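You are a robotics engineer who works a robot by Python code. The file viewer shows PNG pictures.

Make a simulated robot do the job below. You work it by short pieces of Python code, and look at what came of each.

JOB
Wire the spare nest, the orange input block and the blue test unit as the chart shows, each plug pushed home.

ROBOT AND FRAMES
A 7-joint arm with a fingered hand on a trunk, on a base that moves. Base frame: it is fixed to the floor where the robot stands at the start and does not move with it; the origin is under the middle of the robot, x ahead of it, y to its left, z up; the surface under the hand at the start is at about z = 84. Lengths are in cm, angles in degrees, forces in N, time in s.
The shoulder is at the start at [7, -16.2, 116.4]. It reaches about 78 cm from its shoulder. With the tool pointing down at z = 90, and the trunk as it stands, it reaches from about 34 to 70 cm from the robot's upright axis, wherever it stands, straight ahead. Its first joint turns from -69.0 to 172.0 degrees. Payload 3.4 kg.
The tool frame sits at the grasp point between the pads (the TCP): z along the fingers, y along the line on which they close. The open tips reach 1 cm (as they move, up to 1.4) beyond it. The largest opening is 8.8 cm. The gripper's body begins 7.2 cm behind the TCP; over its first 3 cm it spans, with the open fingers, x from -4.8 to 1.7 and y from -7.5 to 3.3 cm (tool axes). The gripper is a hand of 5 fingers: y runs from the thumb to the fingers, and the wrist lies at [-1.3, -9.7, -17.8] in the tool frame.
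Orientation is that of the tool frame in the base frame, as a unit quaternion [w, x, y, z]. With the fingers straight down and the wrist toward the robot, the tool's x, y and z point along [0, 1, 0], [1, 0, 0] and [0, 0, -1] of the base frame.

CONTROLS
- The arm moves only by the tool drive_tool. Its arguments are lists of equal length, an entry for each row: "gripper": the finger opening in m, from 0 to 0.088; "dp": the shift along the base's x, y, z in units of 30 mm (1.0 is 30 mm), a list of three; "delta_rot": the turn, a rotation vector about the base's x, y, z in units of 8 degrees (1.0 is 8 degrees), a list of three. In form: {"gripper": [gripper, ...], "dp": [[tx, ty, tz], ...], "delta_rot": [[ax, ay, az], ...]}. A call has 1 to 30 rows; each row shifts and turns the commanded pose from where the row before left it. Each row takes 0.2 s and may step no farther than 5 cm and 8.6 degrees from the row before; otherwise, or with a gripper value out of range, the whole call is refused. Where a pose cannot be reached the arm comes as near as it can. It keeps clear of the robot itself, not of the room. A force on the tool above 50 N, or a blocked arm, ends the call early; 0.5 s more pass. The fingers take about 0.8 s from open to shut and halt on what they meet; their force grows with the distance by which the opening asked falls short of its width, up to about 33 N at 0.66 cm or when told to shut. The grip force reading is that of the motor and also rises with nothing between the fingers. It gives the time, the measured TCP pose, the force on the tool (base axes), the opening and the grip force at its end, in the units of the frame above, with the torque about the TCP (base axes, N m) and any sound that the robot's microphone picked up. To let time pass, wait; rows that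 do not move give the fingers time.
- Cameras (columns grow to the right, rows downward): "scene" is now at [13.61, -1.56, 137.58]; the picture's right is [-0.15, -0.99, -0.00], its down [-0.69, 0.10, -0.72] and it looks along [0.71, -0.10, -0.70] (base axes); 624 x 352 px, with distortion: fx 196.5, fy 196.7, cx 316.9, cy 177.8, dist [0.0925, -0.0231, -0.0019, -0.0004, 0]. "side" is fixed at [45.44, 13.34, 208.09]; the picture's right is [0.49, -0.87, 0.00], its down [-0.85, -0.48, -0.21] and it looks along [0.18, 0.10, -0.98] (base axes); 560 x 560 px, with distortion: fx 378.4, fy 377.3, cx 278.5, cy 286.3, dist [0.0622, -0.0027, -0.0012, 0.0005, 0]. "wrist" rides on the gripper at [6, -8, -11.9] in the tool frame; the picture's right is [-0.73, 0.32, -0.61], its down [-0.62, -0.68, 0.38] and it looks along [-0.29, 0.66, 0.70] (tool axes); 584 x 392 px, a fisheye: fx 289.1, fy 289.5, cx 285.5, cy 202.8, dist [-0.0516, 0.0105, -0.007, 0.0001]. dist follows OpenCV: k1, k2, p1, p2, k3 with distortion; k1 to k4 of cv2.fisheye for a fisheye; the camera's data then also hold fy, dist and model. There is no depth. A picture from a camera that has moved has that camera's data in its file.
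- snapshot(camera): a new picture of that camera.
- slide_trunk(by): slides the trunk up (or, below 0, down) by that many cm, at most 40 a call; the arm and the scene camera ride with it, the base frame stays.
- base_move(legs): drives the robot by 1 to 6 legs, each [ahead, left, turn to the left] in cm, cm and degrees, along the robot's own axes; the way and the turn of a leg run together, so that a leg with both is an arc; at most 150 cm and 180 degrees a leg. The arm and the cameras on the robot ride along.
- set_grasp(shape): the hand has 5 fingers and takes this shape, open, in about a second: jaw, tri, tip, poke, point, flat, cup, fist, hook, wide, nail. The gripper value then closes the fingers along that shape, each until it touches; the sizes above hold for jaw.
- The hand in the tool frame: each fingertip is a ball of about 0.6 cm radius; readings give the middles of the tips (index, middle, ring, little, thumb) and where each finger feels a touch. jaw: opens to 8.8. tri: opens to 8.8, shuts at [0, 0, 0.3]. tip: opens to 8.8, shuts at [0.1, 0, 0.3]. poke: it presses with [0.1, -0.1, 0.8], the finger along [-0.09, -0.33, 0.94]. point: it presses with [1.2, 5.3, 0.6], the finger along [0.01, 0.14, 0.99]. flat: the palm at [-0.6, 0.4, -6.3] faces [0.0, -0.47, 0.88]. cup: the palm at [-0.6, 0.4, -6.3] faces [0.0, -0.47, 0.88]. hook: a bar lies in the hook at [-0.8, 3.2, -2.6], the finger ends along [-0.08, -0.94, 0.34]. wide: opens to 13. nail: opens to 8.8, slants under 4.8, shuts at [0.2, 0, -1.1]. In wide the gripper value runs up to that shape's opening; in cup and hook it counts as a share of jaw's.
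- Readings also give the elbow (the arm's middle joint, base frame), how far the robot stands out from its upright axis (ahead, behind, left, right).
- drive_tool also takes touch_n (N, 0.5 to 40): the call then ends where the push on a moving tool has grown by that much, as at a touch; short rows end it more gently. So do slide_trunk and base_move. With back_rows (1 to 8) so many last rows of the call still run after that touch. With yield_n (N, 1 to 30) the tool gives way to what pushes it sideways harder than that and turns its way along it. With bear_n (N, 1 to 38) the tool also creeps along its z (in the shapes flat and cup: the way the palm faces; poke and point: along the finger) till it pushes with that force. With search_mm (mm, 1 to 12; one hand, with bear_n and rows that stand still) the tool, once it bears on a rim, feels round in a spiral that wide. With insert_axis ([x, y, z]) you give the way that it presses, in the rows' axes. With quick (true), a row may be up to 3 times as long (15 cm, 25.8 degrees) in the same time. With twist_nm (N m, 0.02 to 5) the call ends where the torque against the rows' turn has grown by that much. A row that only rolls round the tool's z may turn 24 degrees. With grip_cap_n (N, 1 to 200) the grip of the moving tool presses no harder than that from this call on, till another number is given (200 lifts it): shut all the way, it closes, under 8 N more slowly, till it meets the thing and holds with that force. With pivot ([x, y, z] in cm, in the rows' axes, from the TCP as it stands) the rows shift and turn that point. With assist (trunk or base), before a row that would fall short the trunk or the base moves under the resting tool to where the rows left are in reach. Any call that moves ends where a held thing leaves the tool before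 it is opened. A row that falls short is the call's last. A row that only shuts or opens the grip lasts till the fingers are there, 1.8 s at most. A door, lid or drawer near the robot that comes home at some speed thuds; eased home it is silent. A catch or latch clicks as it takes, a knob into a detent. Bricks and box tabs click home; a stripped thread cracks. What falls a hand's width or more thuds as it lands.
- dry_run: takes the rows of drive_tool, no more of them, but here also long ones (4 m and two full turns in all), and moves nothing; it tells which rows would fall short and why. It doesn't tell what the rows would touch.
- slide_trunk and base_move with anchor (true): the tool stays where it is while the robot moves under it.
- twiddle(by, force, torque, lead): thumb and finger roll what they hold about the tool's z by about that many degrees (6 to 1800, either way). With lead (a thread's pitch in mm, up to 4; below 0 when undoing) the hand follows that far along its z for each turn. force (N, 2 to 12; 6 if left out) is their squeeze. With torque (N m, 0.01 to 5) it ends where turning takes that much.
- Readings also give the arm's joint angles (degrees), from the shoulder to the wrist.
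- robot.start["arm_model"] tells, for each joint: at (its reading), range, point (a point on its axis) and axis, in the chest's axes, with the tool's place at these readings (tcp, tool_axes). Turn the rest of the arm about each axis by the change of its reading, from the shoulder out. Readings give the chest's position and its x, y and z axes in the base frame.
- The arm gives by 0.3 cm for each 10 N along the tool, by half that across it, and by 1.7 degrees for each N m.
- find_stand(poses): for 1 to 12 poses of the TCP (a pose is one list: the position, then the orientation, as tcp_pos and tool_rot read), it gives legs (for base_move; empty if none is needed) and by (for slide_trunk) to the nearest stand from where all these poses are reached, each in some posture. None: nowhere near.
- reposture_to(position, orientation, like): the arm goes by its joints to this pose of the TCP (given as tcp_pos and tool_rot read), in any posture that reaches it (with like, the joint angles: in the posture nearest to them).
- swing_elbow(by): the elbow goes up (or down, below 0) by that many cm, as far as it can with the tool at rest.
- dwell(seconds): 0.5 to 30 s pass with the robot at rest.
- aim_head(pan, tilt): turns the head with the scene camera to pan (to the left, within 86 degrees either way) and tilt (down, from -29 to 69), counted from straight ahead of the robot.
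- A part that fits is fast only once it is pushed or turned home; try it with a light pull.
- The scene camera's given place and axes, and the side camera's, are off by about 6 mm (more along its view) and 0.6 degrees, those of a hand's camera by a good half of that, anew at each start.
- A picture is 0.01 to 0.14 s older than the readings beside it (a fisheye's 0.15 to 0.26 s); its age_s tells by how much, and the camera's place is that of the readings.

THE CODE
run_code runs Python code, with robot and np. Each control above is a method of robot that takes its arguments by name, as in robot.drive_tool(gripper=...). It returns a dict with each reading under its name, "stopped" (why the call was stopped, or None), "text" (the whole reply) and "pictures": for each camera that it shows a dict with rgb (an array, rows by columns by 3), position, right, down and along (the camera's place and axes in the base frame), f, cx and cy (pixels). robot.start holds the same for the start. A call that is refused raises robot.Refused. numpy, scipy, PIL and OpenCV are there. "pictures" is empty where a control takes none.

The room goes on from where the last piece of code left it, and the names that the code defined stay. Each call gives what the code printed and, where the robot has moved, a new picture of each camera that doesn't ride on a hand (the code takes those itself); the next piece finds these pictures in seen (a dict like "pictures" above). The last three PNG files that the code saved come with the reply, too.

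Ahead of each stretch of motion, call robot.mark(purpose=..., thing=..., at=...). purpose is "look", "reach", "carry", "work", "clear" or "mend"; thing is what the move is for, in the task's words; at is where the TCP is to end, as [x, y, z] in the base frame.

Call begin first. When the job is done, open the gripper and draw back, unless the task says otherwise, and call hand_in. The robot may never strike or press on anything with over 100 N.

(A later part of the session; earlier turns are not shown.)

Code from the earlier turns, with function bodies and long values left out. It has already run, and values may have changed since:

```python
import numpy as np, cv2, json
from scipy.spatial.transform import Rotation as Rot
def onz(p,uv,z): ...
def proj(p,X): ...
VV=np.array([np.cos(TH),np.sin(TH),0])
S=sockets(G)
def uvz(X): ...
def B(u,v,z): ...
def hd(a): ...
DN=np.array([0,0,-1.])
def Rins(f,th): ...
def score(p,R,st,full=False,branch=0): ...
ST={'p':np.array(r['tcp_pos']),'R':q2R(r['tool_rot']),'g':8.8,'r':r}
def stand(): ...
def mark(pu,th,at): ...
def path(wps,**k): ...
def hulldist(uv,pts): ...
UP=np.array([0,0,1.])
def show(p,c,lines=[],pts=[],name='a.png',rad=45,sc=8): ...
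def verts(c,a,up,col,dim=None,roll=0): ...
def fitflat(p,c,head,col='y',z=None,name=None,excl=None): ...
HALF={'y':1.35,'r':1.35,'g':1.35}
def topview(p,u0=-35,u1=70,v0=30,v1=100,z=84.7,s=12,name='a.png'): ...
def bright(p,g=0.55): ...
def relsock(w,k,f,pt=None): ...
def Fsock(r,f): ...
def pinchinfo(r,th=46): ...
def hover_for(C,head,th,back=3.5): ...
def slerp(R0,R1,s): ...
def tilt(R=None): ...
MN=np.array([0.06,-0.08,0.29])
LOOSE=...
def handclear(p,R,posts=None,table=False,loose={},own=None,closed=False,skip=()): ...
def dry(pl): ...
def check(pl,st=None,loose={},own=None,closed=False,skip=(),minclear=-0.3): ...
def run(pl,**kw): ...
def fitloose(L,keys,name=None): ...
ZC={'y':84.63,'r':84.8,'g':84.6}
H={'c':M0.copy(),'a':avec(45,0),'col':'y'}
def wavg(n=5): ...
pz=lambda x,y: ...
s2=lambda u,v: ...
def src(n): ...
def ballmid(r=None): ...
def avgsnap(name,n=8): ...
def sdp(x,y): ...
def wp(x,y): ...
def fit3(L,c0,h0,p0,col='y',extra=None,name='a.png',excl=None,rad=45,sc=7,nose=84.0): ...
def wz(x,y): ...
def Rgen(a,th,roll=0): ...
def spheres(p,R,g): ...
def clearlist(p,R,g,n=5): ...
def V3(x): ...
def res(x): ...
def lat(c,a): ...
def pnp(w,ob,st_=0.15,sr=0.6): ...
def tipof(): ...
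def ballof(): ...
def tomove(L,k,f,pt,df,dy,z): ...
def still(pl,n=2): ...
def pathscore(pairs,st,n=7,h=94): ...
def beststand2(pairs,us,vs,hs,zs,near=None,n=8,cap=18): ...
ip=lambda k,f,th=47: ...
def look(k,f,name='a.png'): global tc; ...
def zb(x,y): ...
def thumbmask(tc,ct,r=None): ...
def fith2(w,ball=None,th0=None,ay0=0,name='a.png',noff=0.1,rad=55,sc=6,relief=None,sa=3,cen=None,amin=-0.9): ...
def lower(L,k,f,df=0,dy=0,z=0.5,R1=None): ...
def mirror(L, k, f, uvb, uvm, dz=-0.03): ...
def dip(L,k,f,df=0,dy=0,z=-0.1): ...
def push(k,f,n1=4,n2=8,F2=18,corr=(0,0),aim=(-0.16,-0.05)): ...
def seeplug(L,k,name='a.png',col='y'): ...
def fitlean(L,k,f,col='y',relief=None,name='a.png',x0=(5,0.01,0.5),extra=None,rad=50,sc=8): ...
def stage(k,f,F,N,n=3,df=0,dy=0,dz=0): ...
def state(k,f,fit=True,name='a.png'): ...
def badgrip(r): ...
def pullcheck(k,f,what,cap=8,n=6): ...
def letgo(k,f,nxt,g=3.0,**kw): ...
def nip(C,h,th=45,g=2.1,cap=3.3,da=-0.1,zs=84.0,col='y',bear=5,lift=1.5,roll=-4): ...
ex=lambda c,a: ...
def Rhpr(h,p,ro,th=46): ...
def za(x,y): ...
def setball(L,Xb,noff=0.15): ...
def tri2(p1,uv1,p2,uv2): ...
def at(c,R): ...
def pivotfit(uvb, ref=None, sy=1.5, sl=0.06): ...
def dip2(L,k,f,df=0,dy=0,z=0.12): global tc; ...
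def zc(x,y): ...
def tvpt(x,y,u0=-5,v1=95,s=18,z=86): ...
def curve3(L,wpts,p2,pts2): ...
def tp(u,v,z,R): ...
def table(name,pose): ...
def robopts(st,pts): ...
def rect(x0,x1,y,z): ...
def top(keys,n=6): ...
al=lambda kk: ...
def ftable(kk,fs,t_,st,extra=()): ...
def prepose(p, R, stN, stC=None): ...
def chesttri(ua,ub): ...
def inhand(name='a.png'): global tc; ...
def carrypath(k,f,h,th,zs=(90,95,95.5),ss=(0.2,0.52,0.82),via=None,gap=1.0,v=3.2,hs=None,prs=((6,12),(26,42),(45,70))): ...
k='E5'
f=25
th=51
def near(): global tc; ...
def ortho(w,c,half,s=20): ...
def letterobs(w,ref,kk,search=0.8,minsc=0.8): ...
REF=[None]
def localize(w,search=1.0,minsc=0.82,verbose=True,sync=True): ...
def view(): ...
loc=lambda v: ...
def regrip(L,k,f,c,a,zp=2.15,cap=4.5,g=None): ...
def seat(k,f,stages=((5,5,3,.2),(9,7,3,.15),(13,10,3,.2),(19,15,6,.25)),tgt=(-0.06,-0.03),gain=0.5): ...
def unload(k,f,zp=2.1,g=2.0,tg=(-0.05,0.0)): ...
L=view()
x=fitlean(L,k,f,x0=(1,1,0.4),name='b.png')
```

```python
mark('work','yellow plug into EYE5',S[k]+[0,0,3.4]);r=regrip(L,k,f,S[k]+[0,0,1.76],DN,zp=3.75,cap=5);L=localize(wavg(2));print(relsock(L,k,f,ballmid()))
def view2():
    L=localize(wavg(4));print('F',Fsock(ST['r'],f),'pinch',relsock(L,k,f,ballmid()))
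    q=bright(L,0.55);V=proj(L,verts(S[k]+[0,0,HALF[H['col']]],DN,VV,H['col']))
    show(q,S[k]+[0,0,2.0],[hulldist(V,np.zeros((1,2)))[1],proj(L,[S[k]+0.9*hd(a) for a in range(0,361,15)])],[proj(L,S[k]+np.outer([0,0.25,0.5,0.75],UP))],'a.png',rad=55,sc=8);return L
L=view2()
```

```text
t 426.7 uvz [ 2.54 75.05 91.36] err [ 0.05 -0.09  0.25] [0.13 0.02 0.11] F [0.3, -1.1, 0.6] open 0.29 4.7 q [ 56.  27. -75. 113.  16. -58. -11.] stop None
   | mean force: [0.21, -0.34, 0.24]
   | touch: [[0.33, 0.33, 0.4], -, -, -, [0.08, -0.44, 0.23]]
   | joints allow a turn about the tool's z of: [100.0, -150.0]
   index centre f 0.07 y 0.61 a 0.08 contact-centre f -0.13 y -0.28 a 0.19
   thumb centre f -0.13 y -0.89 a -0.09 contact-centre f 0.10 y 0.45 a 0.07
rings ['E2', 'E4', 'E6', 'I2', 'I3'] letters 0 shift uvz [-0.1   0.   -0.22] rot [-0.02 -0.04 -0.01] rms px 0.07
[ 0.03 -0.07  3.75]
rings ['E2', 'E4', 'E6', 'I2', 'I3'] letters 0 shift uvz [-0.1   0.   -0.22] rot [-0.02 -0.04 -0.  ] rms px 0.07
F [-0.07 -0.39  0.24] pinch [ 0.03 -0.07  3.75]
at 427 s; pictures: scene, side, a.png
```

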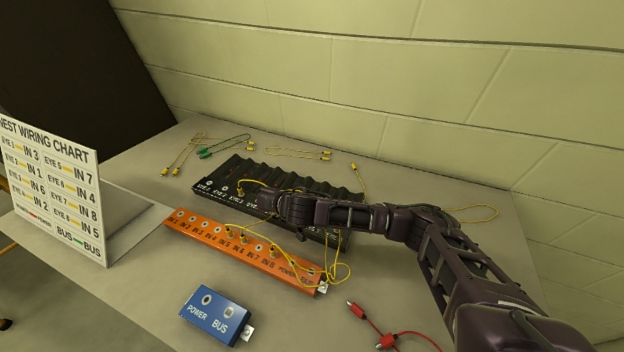

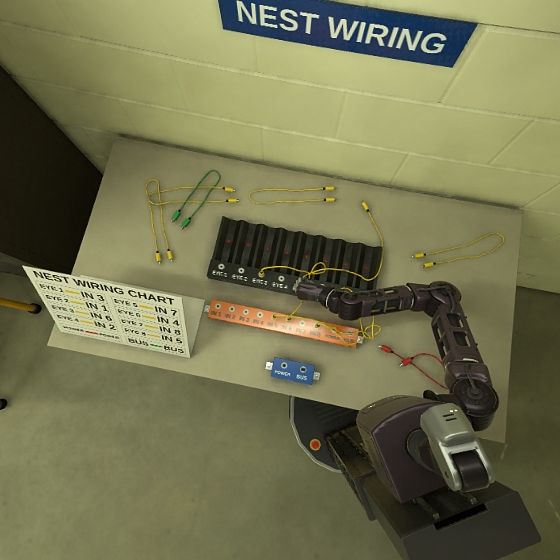

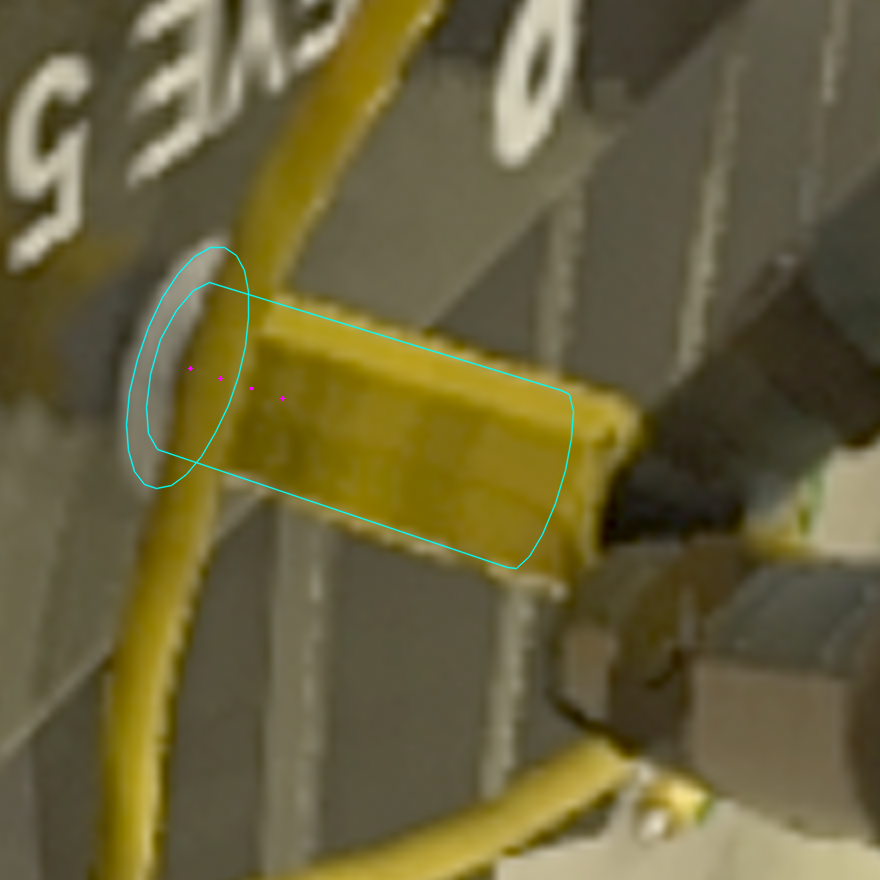

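```python
r=stage(k,f,10,6,n=3,dz=.35);L=view2()
ft=np.array(r['fingertips'])
if 'snap' not in r['text'] and np.hypot(*Fsock(r,f)[:2])<3 and abs(relsock(L,k,f,ballmid())[0])<0.25:
    r=stage(k,f,19,8,n=6,dz=.3);L=view2()
```

```text
t 427.6 uvz [ 2.44 74.8  91.16] err [-0.27 -0.1   0.37] [ 0.6  -0.02  0.02] F [-0.5, 0.9, 10.4] open 0.09 5.6 q [ 55.  26. -75. 113.  16. -57. -11.] stop None
   | mean force: [-0.23, 1.01, 10.49]
   | touch: [[0.39, 0.59, 0.49], -, -, -, [0.05, -0.27, 0.24]]
   | joints allow a turn about the tool's z of: [100.0, -150.0]
   index centre f 0.12 y 0.85 a 0.04 contact-centre f -0.15 y -0.26 a 0.34
   thumb centre f 0.09 y -0.70 a -0.24 contact-centre f -0.09 y 0.43 a 0.19
rings ['E2', 'E4', 'E6', 'I3'] letters 0 shift uvz [-0.11  0.02 -0.27] rot [-0.06 -0.06  0.02] rms px 0.11
F [ 0.51  0.9  10.49] pinch [0.   0.32 3.64]
t 429.1 uvz [ 2.39 74.79 90.59] err [-0.05 -0.07 -0.04] [ 0.52 -0.15  0.04] F [0.1, 2.6, 17.3] open 0.09 8.0 q [ 54.  26. -75. 112.  14. -56. -10.] stop None
   | mean force: [0.2, 1.51, 14.88]
   | touch: [[0.21, 0.6, 0.47], -, -, -, [-0.02, -0.26, 0.06]]
   | joints allow a turn about the tool's z of: [90.0, -150.0]
   | heard: snap
   index centre f 0.12 y 0.85 a 0.04 contact-centre f -0.05 y -0.25 a 0.19
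   thumb centre f 0.15 y -0.63 a -0.30 contact-centre f -0.25 y 0.37 a 0.09
rings ['E2', 'E4', 'E6'] letters 6 shift uvz [-0.08  0.01 -0.16] rot [-0.12 -0.03 -0.13] rms px 0.06
F [ 1.16  0.99 14.88] pinch [0.06 0.35 3.23]
at 429 s; pictures: scene, side, a.png
```

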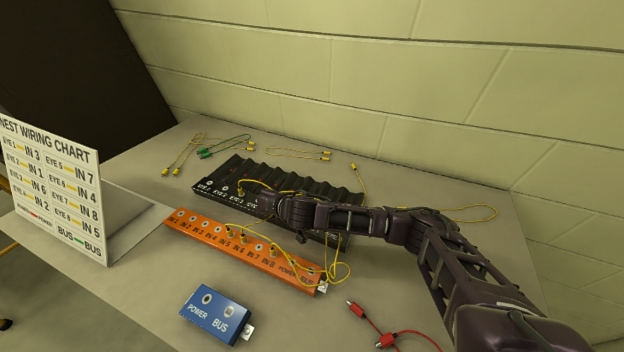

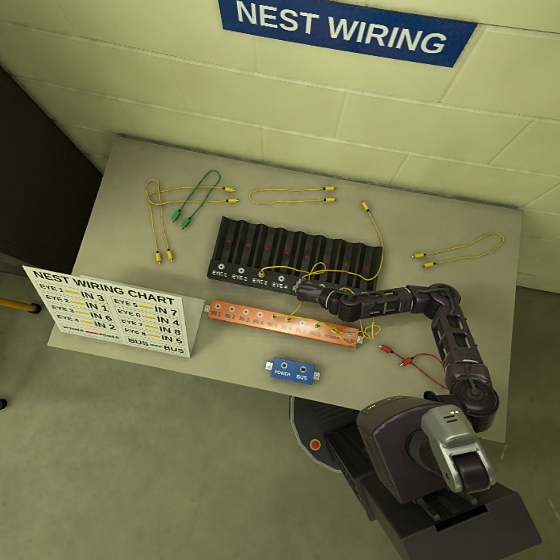

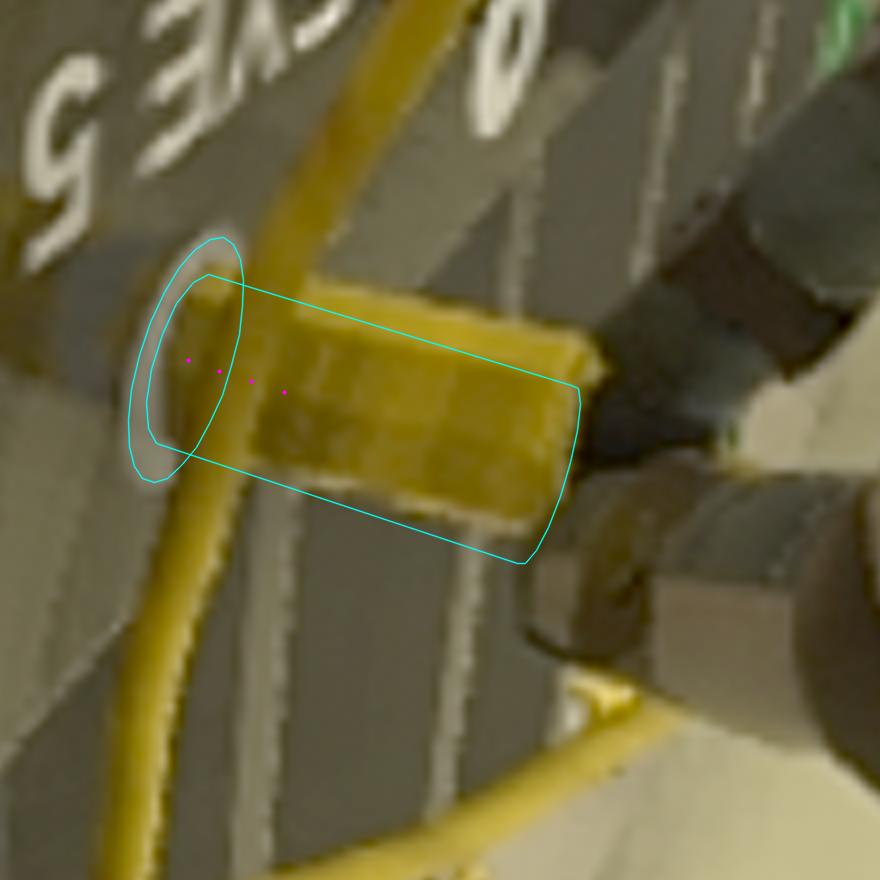

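```python
r=stage(k,f,14,8,n=2,dy=-0.3,dz=0);L=view2()
L=pullcheck(k,f,'EYE5',cap=8,n=5);L=view2()
```

```text
t 430.0 uvz [ 2.75 74.97 90.87] err [ 0.01 -0.15  0.39] [ 0.04  0.04 -0.03] F [0.7, 2.6, 16.5] open 0.08 8.0 q [ 54.  27. -75. 113.  14. -56. -10.] stop None
   | touch: [[0.31, 0.64, 0.52], -, -, -, [0.0, -0.15, 0.13]]
   | joints allow a turn about the tool's z of: [90.0, -150.0]
   index centre f 0.12 y 0.85 a 0.04 contact-centre f -0.08 y -0.21 a 0.30
   thumb centre f 0.15 y -0.63 a -0.30 contact-centre f -0.21 y 0.48 a 0.15
rings ['E2', 'E4', 'E6'] letters 6 shift uvz [-0.11 -0.   -0.27] rot [0.01 0.   0.01] rms px 0.04
F [ 2.26  1.46 16.5 ] pinch [0.07 0.1  3.25]
t 431.3 uvz [ 2.76 75.24 91.61] err [ 0.3  -0.13  0.37] [-1.11  0.18 -0.17] F [0.9, 1.6, -2.3] open 0.14 8.5 q [ 56.  27. -75. 114.  17. -58. -11.] stop None
   | mean force: [1.28, 1.8, -4.08]
   | touch: [[0.79, 0.29, -0.2], -, -, -, [0.68, -0.1, -0.11]]
   | joints allow a turn about the tool's z of: [100.0, -150.0]
   index centre f -0.14 y 0.19 a 0.04 contact-centre f -0.67 y 0.10 a 0.21
   thumb centre f -0.24 y -0.36 a -0.07 contact-centre f -0.44 y 0.26 a 0.30
pull F [0.9, 1.6, -2.3] pinch [-0.   -0.3   4.01]
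rings ['E2', 'E4', 'E6', 'I3'] letters 0 shift uvz [-0.08  0.04 -0.21] rot [-0.01 -0.05 -0.07] rms px 0.07
F [ 2.16  0.48 -4.08] pinch [-0.   -0.3   4.01]
at 431 s; pictures: scene, side, a.png
```

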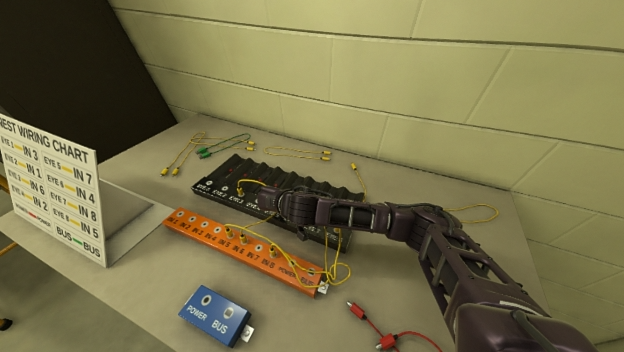

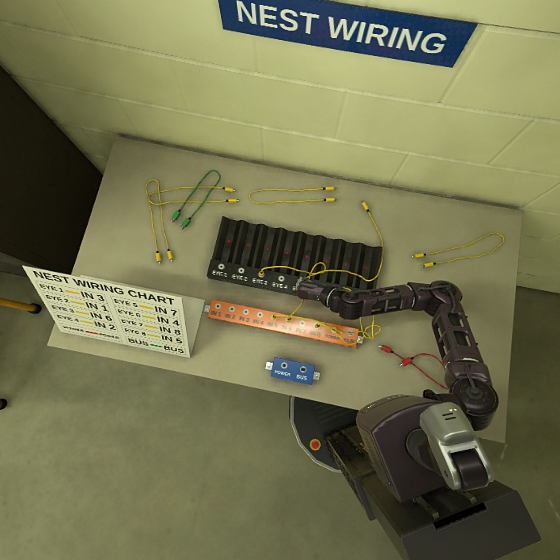

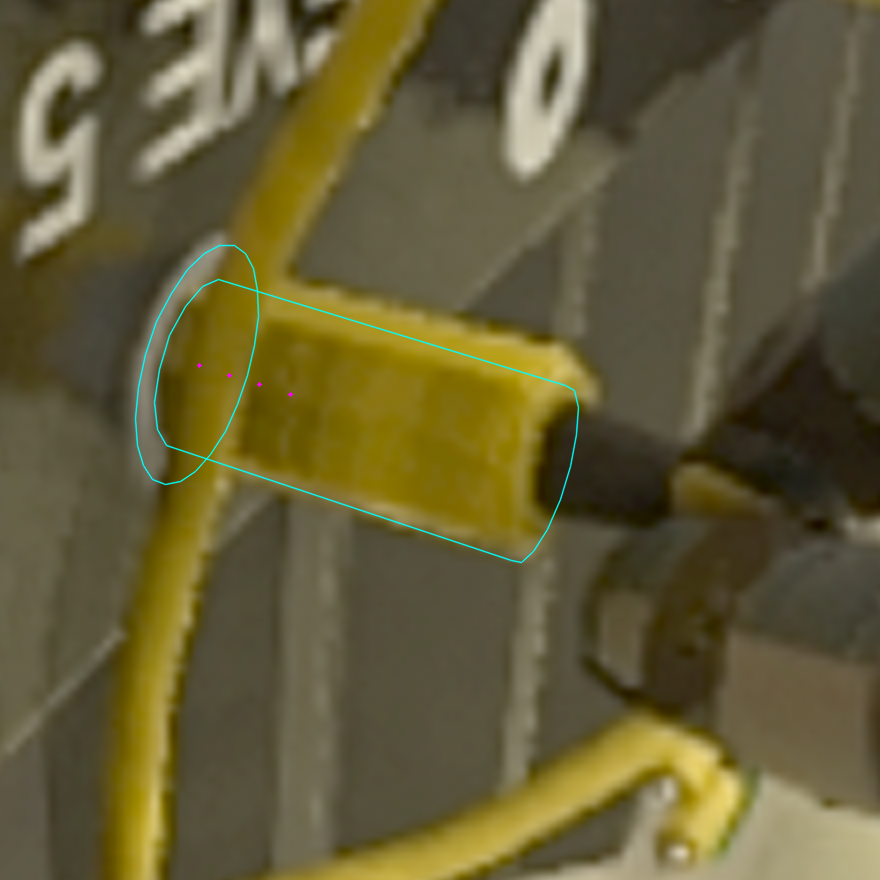

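```python
sd=avgsnap('side',8);topview(sd,-10,70,60,116,84.7,13,'b.png');
for key,c0,h0 in (('F1',(19.5,106.5),35),('D1',(39.5,92.5),115),('D2',(42.5,90.2),114)):
    try:
        C,h,e=fitflat(sd,B(*c0,ZC['y']),h0);print(key,uvz(C),h,e)
    except Exception as ex: print(key,ex)
```

```text
F1 [ 18.9  106.88  84.63] 38.49789789521325 0.4133314538892088
D1 [39.3  92.74 84.63] 111.98273129317914 0.3046402028830571
D2 [42.78 90.21 84.63] 114.04885098657147 0.34543649121098263
at 431 s; pictures: b.png
```

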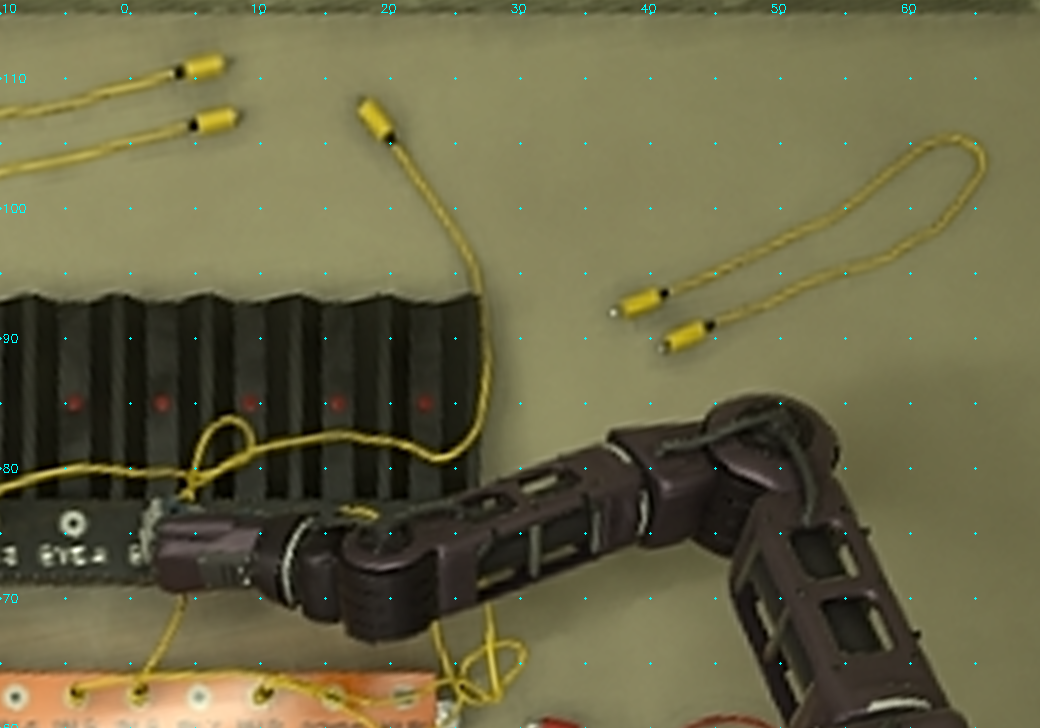

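```python
LOOSE.update(F1=(18.9,106.9,38.5),D1=(39.3,92.7,112),D2=(42.7,90.2,114))
def tohover(key,t_,via,k0=None,f0=None,back=3.5,g=2.1,what='yellow plug',col='y'):
    global th,h,C
    th=t_;h=LOOSE[key][2];C=B(*LOOSE[key][:2],ZC[col]);ph,Rh=hover_for(C,h,th,back);R0=ST['R'];n=len(via)
    wps=[(B(*q[:3]),slerp(R0,Rh,q[3]),g) for q in via]+[(ph,Rh,g)]
    pl=still(letgo(k0,f0,wps,g=g) if k0 else path(wps,blend=2))
    check(pl,loose=LOOSE,skip=(k0,),own=key);print([round(float(score(p,R,stand()))) for p,R,_ in pl]);return pl,ph
def gohover(pl,ph,key,k0=None,what='yellow plug',col='y'):
    if k0: mark('clear','plug in socket '+k0.replace('E','EYE').replace('I','IN') if k0[1].isdigit() else 'plug in its socket',pl[4][0]);run(pl[:5]);pl=pl[5:]
    mark('reach',what,ph);run(pl)
    L=localize(wavg(3));C_,h_,e=fitflat(L,C,h,col,name='a.png');print(uvz(C_),h_,e);return L,C_,h_
pl,ph=tohover('D2',46,[(14,74,98,0.3),(34,84,96,0.8)],'E5',f)
```

```text
n 26 min score 9.3 clear (2.9, 'itip/D1') at row 22
[23, 23, 23, 20, 18, 17, 16, 13, 11, 9, 9, 10, 11, 13, 15, 17, 20, 24, 24, 24, 24, 24, 24, 24, 24, 24]
at 431 s; pictures: scene, side
```

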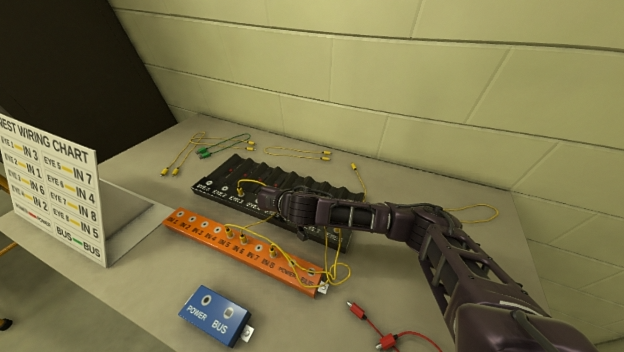

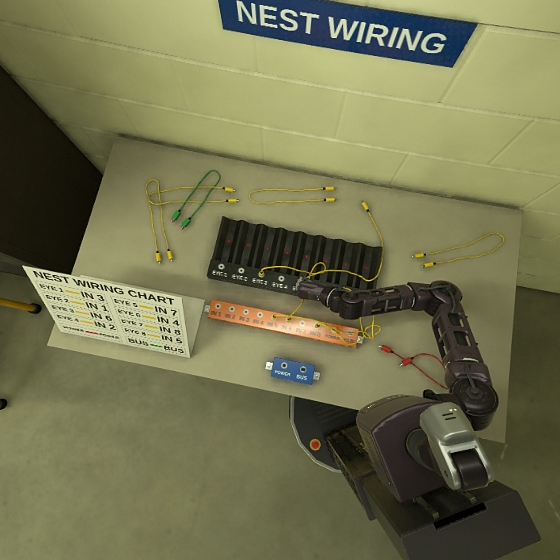

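```python
L,C,h=gohover(pl,ph,'D2','E5','yellow plug of the second right-hand lead');fitloose(L,['D1'])
```

```text
t 432.7 uvz [ 5.92 72.94 94.49] err [-0.15 -0.48  0.37] [0.23 0.01 0.06] F [-0.5, -0.1, 0.1] open 2.02 0.1 q [ 55.  30. -71. 125.  18. -66.  -5.] stop None
   | joints allow a turn about the tool's z of: [100.0, -160.0]
t 437.8 uvz [45.51 90.57 87.62] err [-0.21 -0.23  0.33] [-0.23 -0.06  0.13] F [-0.1, 0.0, -0.1] open 2.02 0.1 q [ 25.  91. -57.  90. 165. -30. -36.] stop None
   | mean force: [0.02, -0.17, 0.12]
   | joints allow a turn about the tool's z of: [10.0, -50.0]
no rings
[42.76 89.9  84.63] 114.09806837658031 0.33985267304129607
D1 [39.26 92.45 84.63] 113.0 0.41
at 438 s; pictures: scene, side, a.png
```

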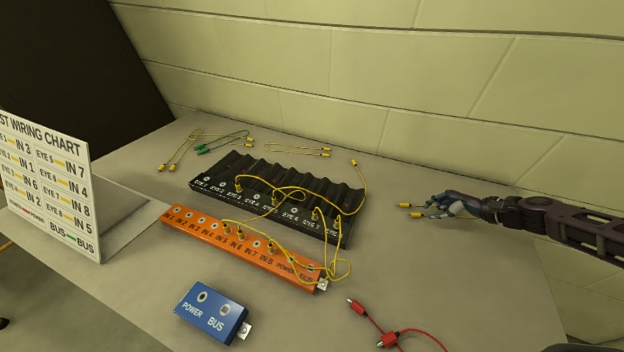

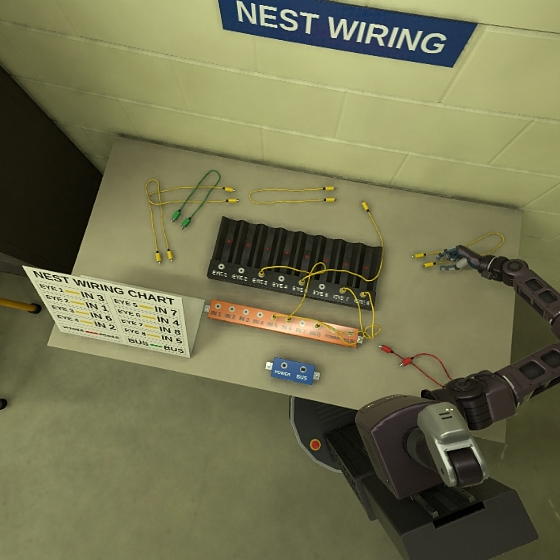

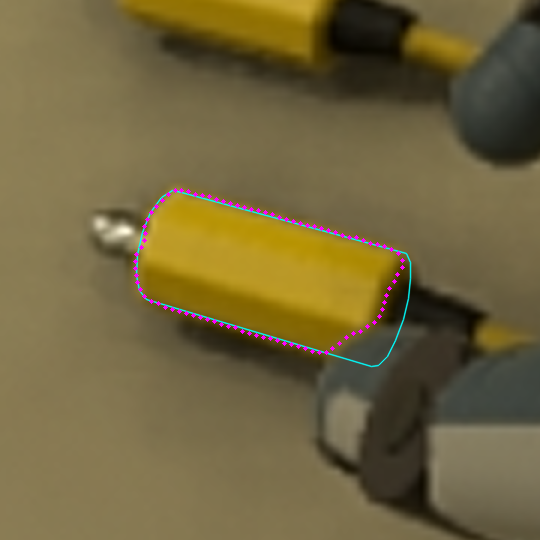

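```python
mark('reach','yellow plug of the second right-hand lead',C)
r,L=nip(C,h,th=46,g=2.1,cap=3.3,da=-0.1,bear=5,lift=1.5,roll=0);L=inhand()
```

```text
t 439.1 uvz [42.94 89.84 85.5 ] err [-0.29  0.02  0.38] [-0.23 -0.06  0.03] F [-0.4, 0.4, 0.5] open 2.02 0.0 q [ 25.  88. -58.  92. 162. -25. -35.] stop None
   | joints allow a turn about the tool's z of: [0.0, 0.0]
t 441.9 uvz [43.1  89.88 84.89] err [-0.21 -0.12 -0.23] [-0.13 -0.1  -0.01] F [-0.1, -1.0, 4.8] open 0.65 3.4 q [ 24.  87. -58.  91. 163. -26. -36.] stop None
   | mean force: [-0.03, -0.26, 2.69]
   | touch: [[0.05, 0.56, 0.5], -, -, -, [-0.02, -1.05, 0.5]]
   | joints allow a turn about the tool's z of: [0.0, 0.0]
   index centre f 0.09 y 0.92 a 0.15 contact-centre f 0.10 y -0.36 a -0.02
   thumb centre f 0.11 y -1.30 a 0.01 contact-centre f 0.13 y 0.25 a 0.08
no rings
expected c [0.07 0.16 0.49] ay [-3.8 -1.8]
t 442.9 uvz [42.99 89.95 86.2 ] err [ 0.11  0.05 -0.19] [-0.18 -0.04 -0.08] F [-0.3, 0.6, -1.1] open 0.58 2.8 q [ 25.  89. -57.  93. 160. -25. -32.] stop None
   | touch: [[0.1, 0.53, 0.47], -, -, -, [-0.13, -0.89, 0.42]]
   | joints allow a turn about the tool's z of: [0.0, 0.0]
   index centre f 0.09 y 0.92 a 0.15 contact-centre f 0.04 y -0.39 a -0.00
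   thumb centre f 0.11 y -1.31 a -0.17 contact-centre f 0.14 y 0.42 a 0.12
at 443 s; pictures: scene, side, a.png
```

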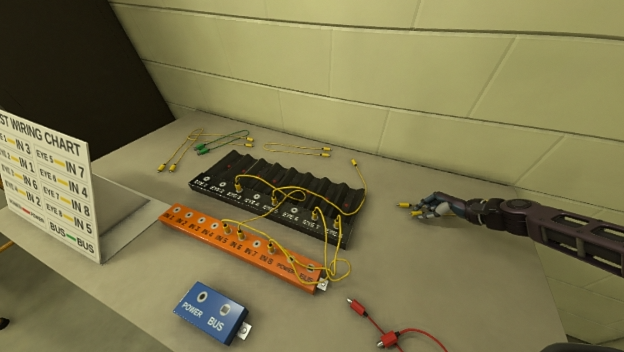

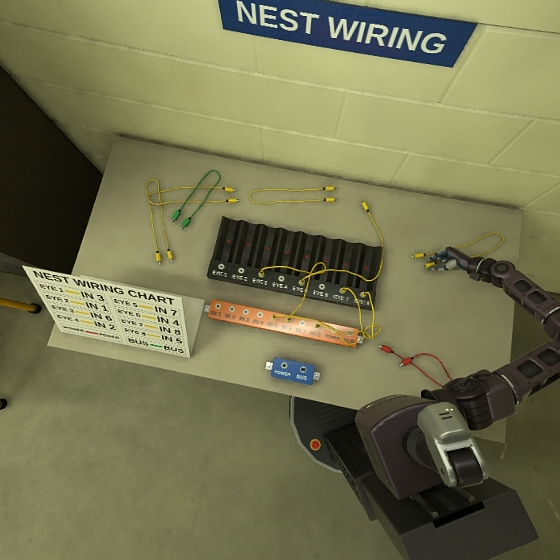

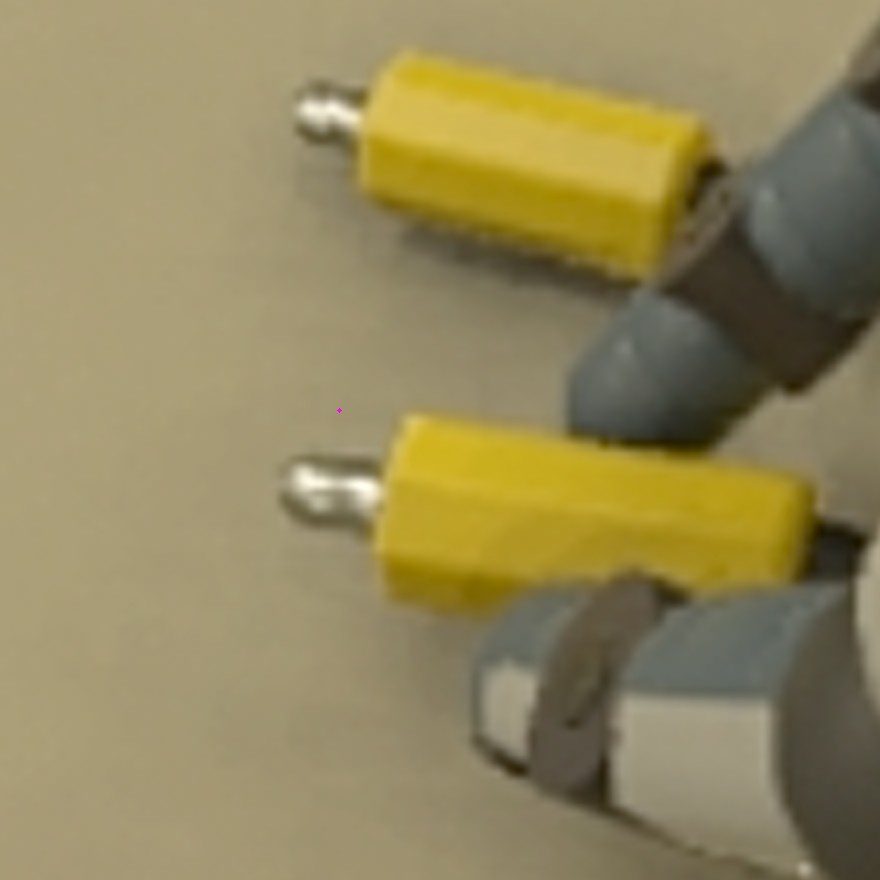

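```python
H['c']=np.array([0,-0.2,0.45]);x=fith2(L,zb(317,490),45,-6,sa=2.5,name=None);Href=(H['c'].copy(),H['a'].copy());LOOSE.pop('D2')
k='E6';f=20;th=47
pl=carrypath(k,f,h,th,zs=(90,96,97.5),via=[(37,89),(24,85),(14,80)]);mark('carry','yellow plug to EYE6',pl[-1][0]);check(pl,closed=True,loose=LOOSE)
print([round(float(score(p,R,stand()))) for p,R,_ in pl])
r=run(pl);L=look(k,f)
```

```text
in hand c [-0.08 -0.25  0.49] theta 47.7 ay -6.7 W 1.31 cost 3.3 along 0.05
roll 85.90193162341967
n 23 min score 14.5 clear (1.9, 'itip/D1') at row 0
[24, 24, 24, 24, 24, 24, 20, 17, 16, 15, 15, 15, 15, 15, 15, 16, 16, 17, 18, 18, 18, 18, 18]
t 448.8 uvz [ 8.79 74.36 90.71] err [-0.31 -0.06  0.02] [-0.23 -0.1   0.01] F [0.4, -0.5, -0.1] open 0.65 2.8 q [ 64.  36. -84. 126.  18. -64.   4.] stop None
   | mean force: [0.18, -0.05, -0.21]
   | touch: [[0.01, 0.46, 0.4], -, -, -, [-0.09, -0.82, 0.4]]
   | joints allow a turn about the tool's z of: [110.0, -160.0]
   index centre f 0.09 y 0.92 a 0.15 contact-centre f 0.05 y -0.46 a -0.12
   thumb centre f -0.02 y -1.28 a -0.03 contact-centre f 0.23 y 0.46 a -0.00
rings ['E4', 'E6'] letters 0 shift uvz [-0.03 -0.03 -0.2 ] rot [-0.02 -0.   -0.04] rms px 0.05
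ay [-4.9 -3.3]
at 450 s; pictures: scene, side, a.png
```

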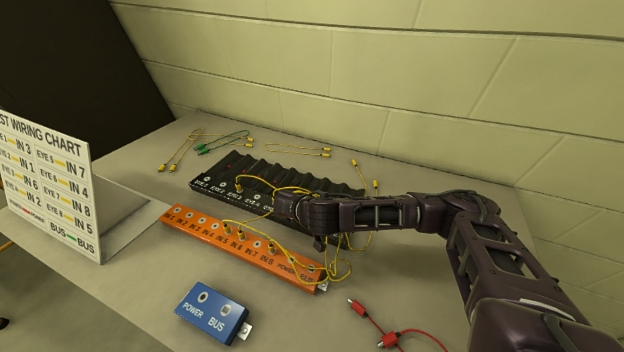

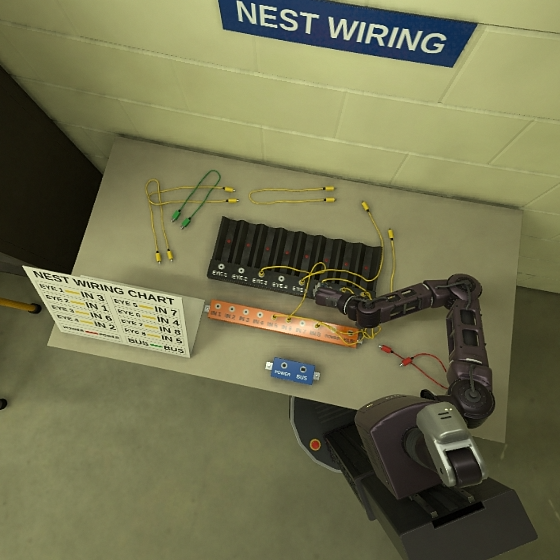

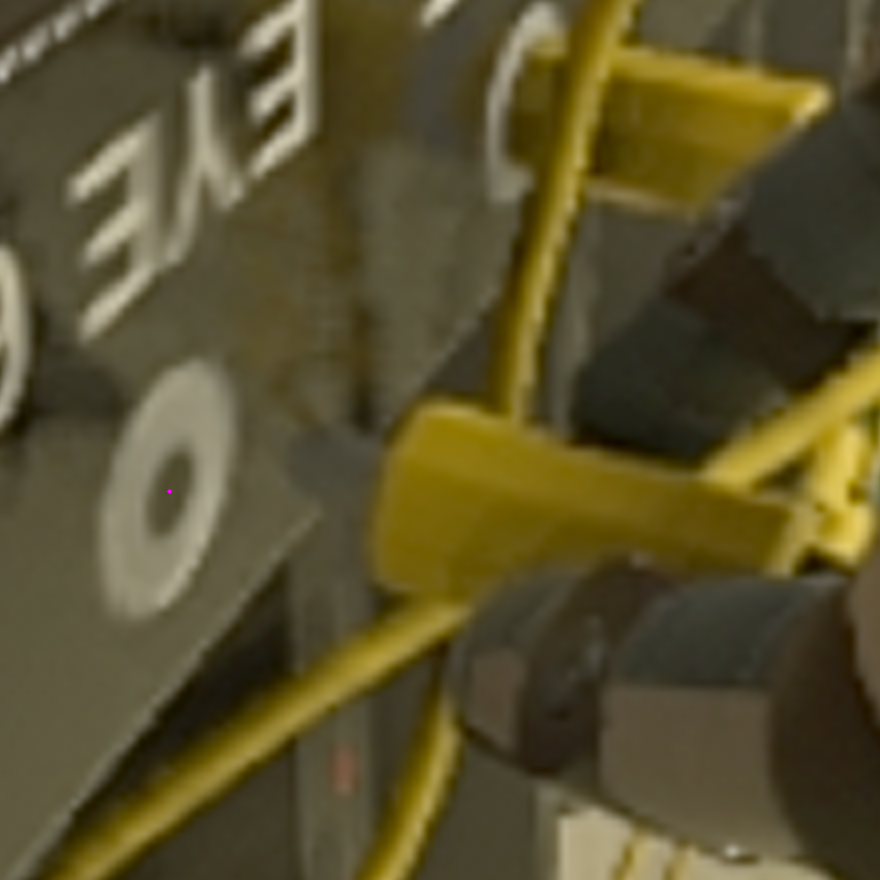

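```python
def estimate(ub,um=None,wm=0.55,noff=0.15):
    pivotfit(zb(*ub));d=relsock(L,k,f,ballof());print('pivot',d)
    if um is not None:
        m=mirror(L,k,f,zb(*ub),zb(*um));print('mirror',m);d=wm*m+(1-wm)*d;setball(L,S[k]+hd(f)*d[0]+hd(f+90)*d[1]+UP*d[2],noff)
    return d
REF[0]=L
print(estimate((322,463),(86,398)),tilt())
```

```text
pivot [ 8.46  0.35 -0.04 -0.    0.01] theta 56.2 ay -5.8 cost 0.4
pivot [-0.56  0.25  1.22]
mirror [0.02 0.58 0.96]
theta 44.5 ay -2.5 along 0.04
[-0.24  0.43  1.07] 3.7108121446816424
at 450 s; pictures: none, as the robot has not moved
```

```python
pl=lower(L,k,f,0,0,0.17);mark('work','yellow plug into EYE6',pl[-1][0]-[0,0,0.9]);r=run(pl);pinchinfo(r,th);L=near()
```

```text
t 451.8 uvz [ 9.21 74.73 89.92] err [ 0.06 -0.15  0.23] [0.12 0.08 0.06] F [0.4, 0.1, 1.5] open 0.53 3.6 q [ 62.  38. -85. 125.  16. -61.   4.] stop None
   | mean force: [-0.3, -0.02, 2.29]
   | touch: [[0.03, 0.5, 0.5], -, -, -, [-0.04, -0.66, 0.38]]
   | joints allow a turn about the tool's z of: [110.0, -170.0]
   index centre f 0.09 y 0.92 a 0.15 contact-centre f 0.11 y -0.42 a -0.03
   thumb centre f 0.10 y -1.05 a 0.02 contact-centre f 0.06 y 0.39 a -0.04
rings ['E6'] letters 9 shift uvz [-0.06  0.05 -0.15] rot [-0.   -0.01 -0.05] rms px 0.06
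F [-0.25  0.17  2.29] model ball [-0.   -0.11  0.24] pinch [-0.18  0.1   2.26]
at 452 s; pictures: scene, side, a.png
```

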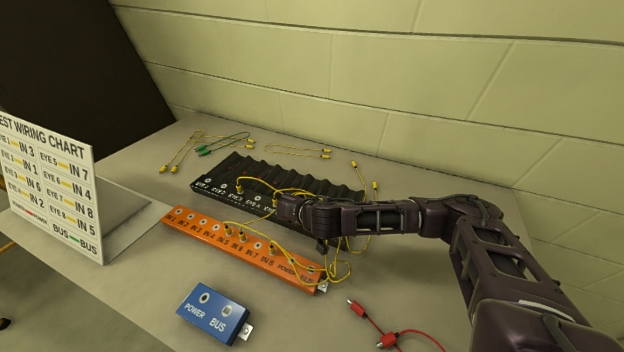

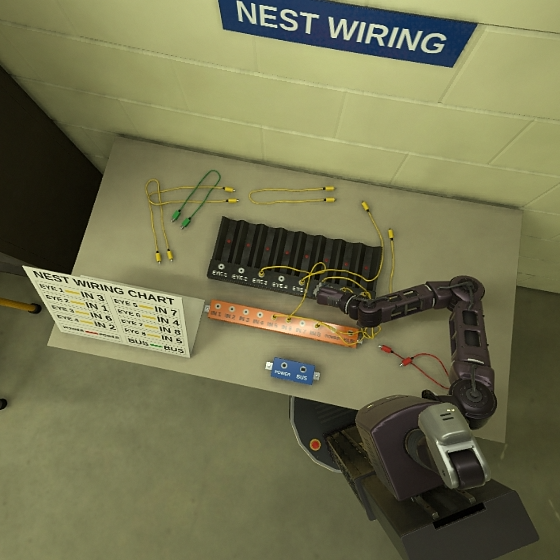

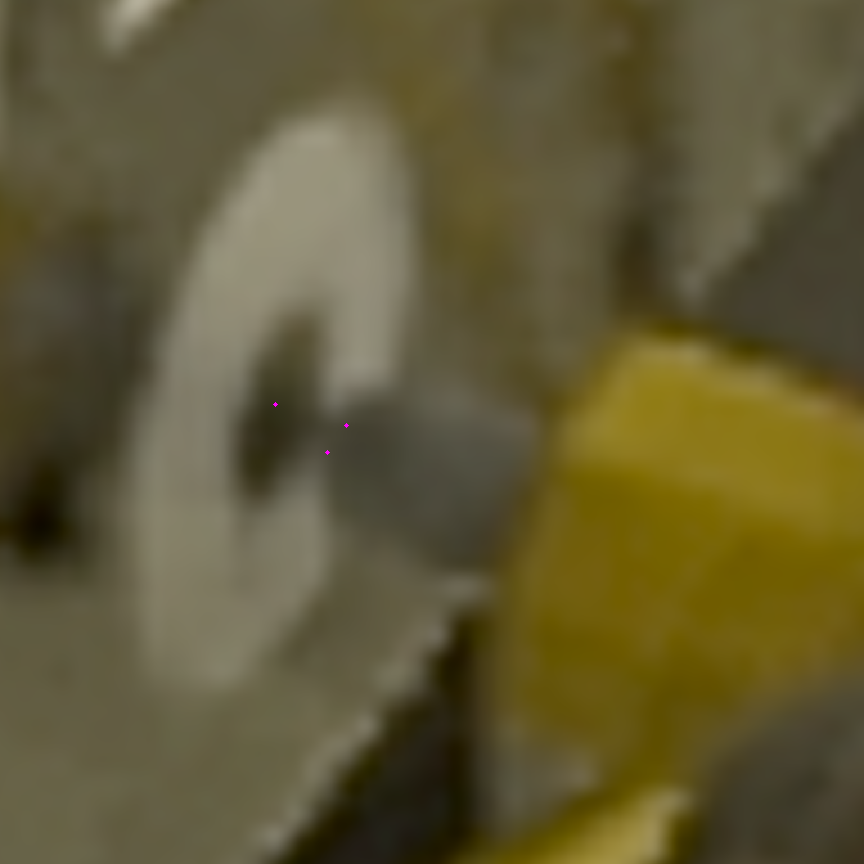

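```python
def fixtouch(xy,z1=0.12,lift=0.3,noff=0.13):
    Xb=onz(L,zc(*xy),S[k][2]+0.25)[0];setball(L,Xb,noff);print('ball',relsock(L,k,f,ballof()),'tilt',tilt())
    R=ST['R'];p0=ST['p'].copy();Fz=max(0,Fsock(ST['r'],f)[2]);p1=tomove(L,k,f,ballof(),0,0,z1)+UP*Fz*0.045;up=UP*(lift+Fz*0.045)
    return p0,p1,up,R
p0,p1,up,R=fixtouch((398,465));print(uvz(p1-p0))
```

```text
theta 31.7 ay 3.3 along 0.07
ball [0.5  0.21 0.25] tilt 15.667795950650039
[ 0.37 -0.4  -0.03]
at 452 s; pictures: none, as the robot has not moved
```

```python
def relower(L,k,f,th1,z1=0.15,lift=0.3,df=0,dy=0):
    R0=ST['R'];b=ballof();Fz=max(0,Fsock(ST['r'],f)[2]);c0=ST['p']+R0@b;d=relsock(L,k,f,b);R1=Rins(f,th1)
    c1=c0+hd(f)*(df-d[0])+hd(f+90)*(dy-d[1])+UP*(z1-d[2]+Fz*0.04);zt=c0[2]+lift+Fz*0.04
    pl=[(np.r_[c0[:2],zt]-R0@b,R0,0)];n=max(2,int(np.ceil(np.degrees(Rot.from_matrix(R1@R0.T).magnitude())/5)))
    for s in np.arange(1,n+1)/n: R=slerp(R0,R1,s);pl.append((np.r_[(c0+(c1-c0)*s)[:2],zt]-R@b,R,0))
    return still(pl+[(c1-R1@b,R1,0)])
th=37;pl=relower(L,k,f,th);print(handclear(pl[-1][0]-UP,pl[-1][1],closed=True));assert dry(pl);r=run(pl);pinchinfo(r,th);L=near()
```

```text
(0.7, 'itip/2')
t 452.6 uvz [ 9.16 74.69 89.86] err [-0.13  0.21 -0.01] [ 5.81 -8.06  0.03] F [0.0, 0.3, 0.8] open 0.0 3.3 q [ 62.  38. -85. 125.  16. -61.   4.] stop stopped in row 2: the held thing left the tool; the commanded pose is now the measured one
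   | joints allow a turn about the tool's z of: [110.0, -170.0]
   | stopped in row 2: the held thing left the tool; the commanded pose is now the measured one
rings ['E6'] letters 9 shift uvz [ 0.   -0.01 -0.19] rot [-0.03 -0.01 -0.02] rms px 0.05
F [0.18 0.24 0.8 ] model ball [0.52 0.19 0.17] pinch [-0.15 -0.05  2.19]
at 453 s; pictures: scene, side, a.png
```

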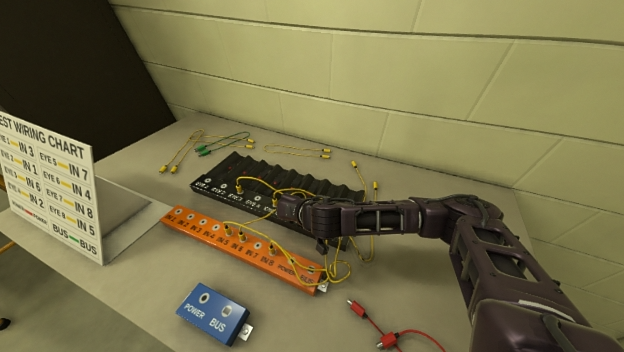

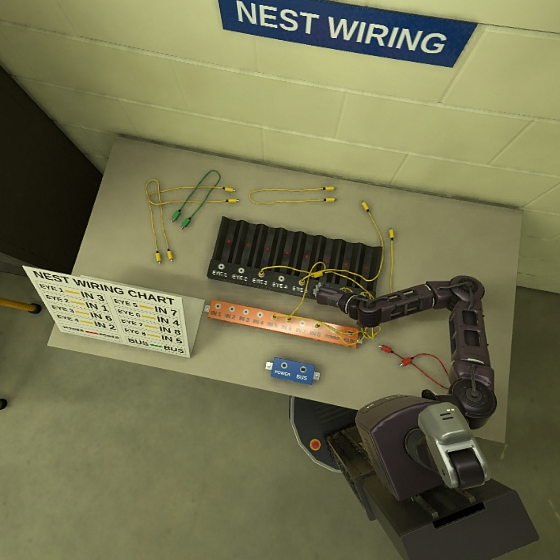

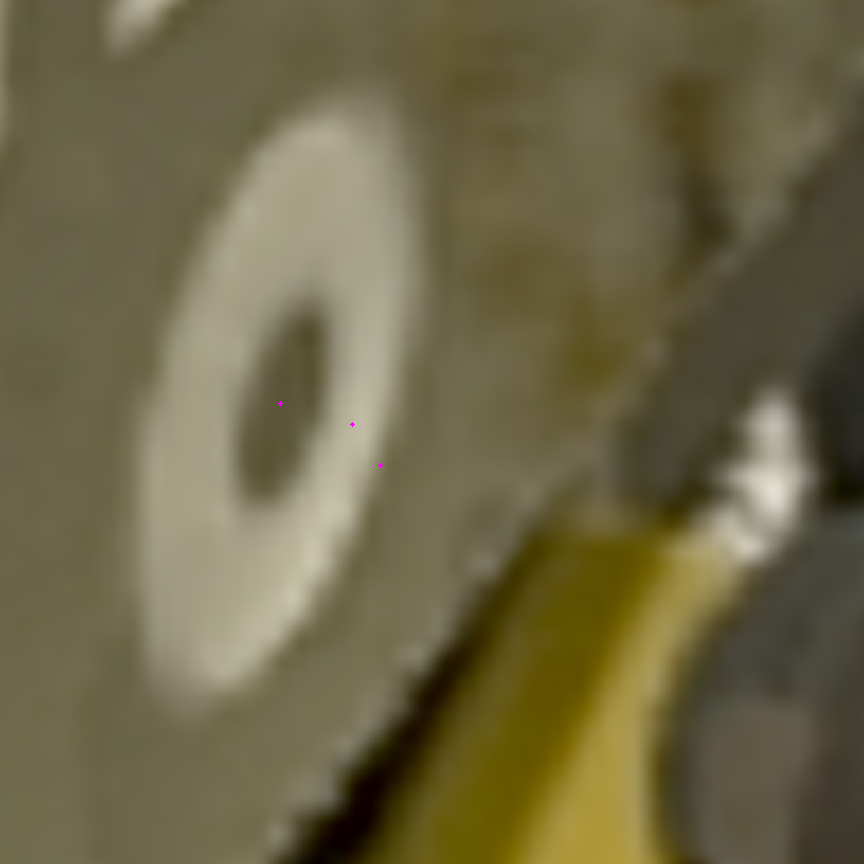

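```python
L=localize(wavg(6));show(bright(L,0.6),B(8,79,87.7),name='a.png',rad=70,sc=6)
sd=avgsnap('side',10);topview(sd,-5,40,60,110,87.5,20,'b.png')
sc_=avgsnap('scene',8);show(bright(sc_,0.7),B(8,79,88),name='c.png',rad=30,sc=14);
```

```text
rings ['E6'] letters 9 shift uvz [ 0.   -0.01 -0.19] rot [-0.03 -0.01 -0.02] rms px 0.05
at 453 s; pictures: a.png, b.png, c.png
```

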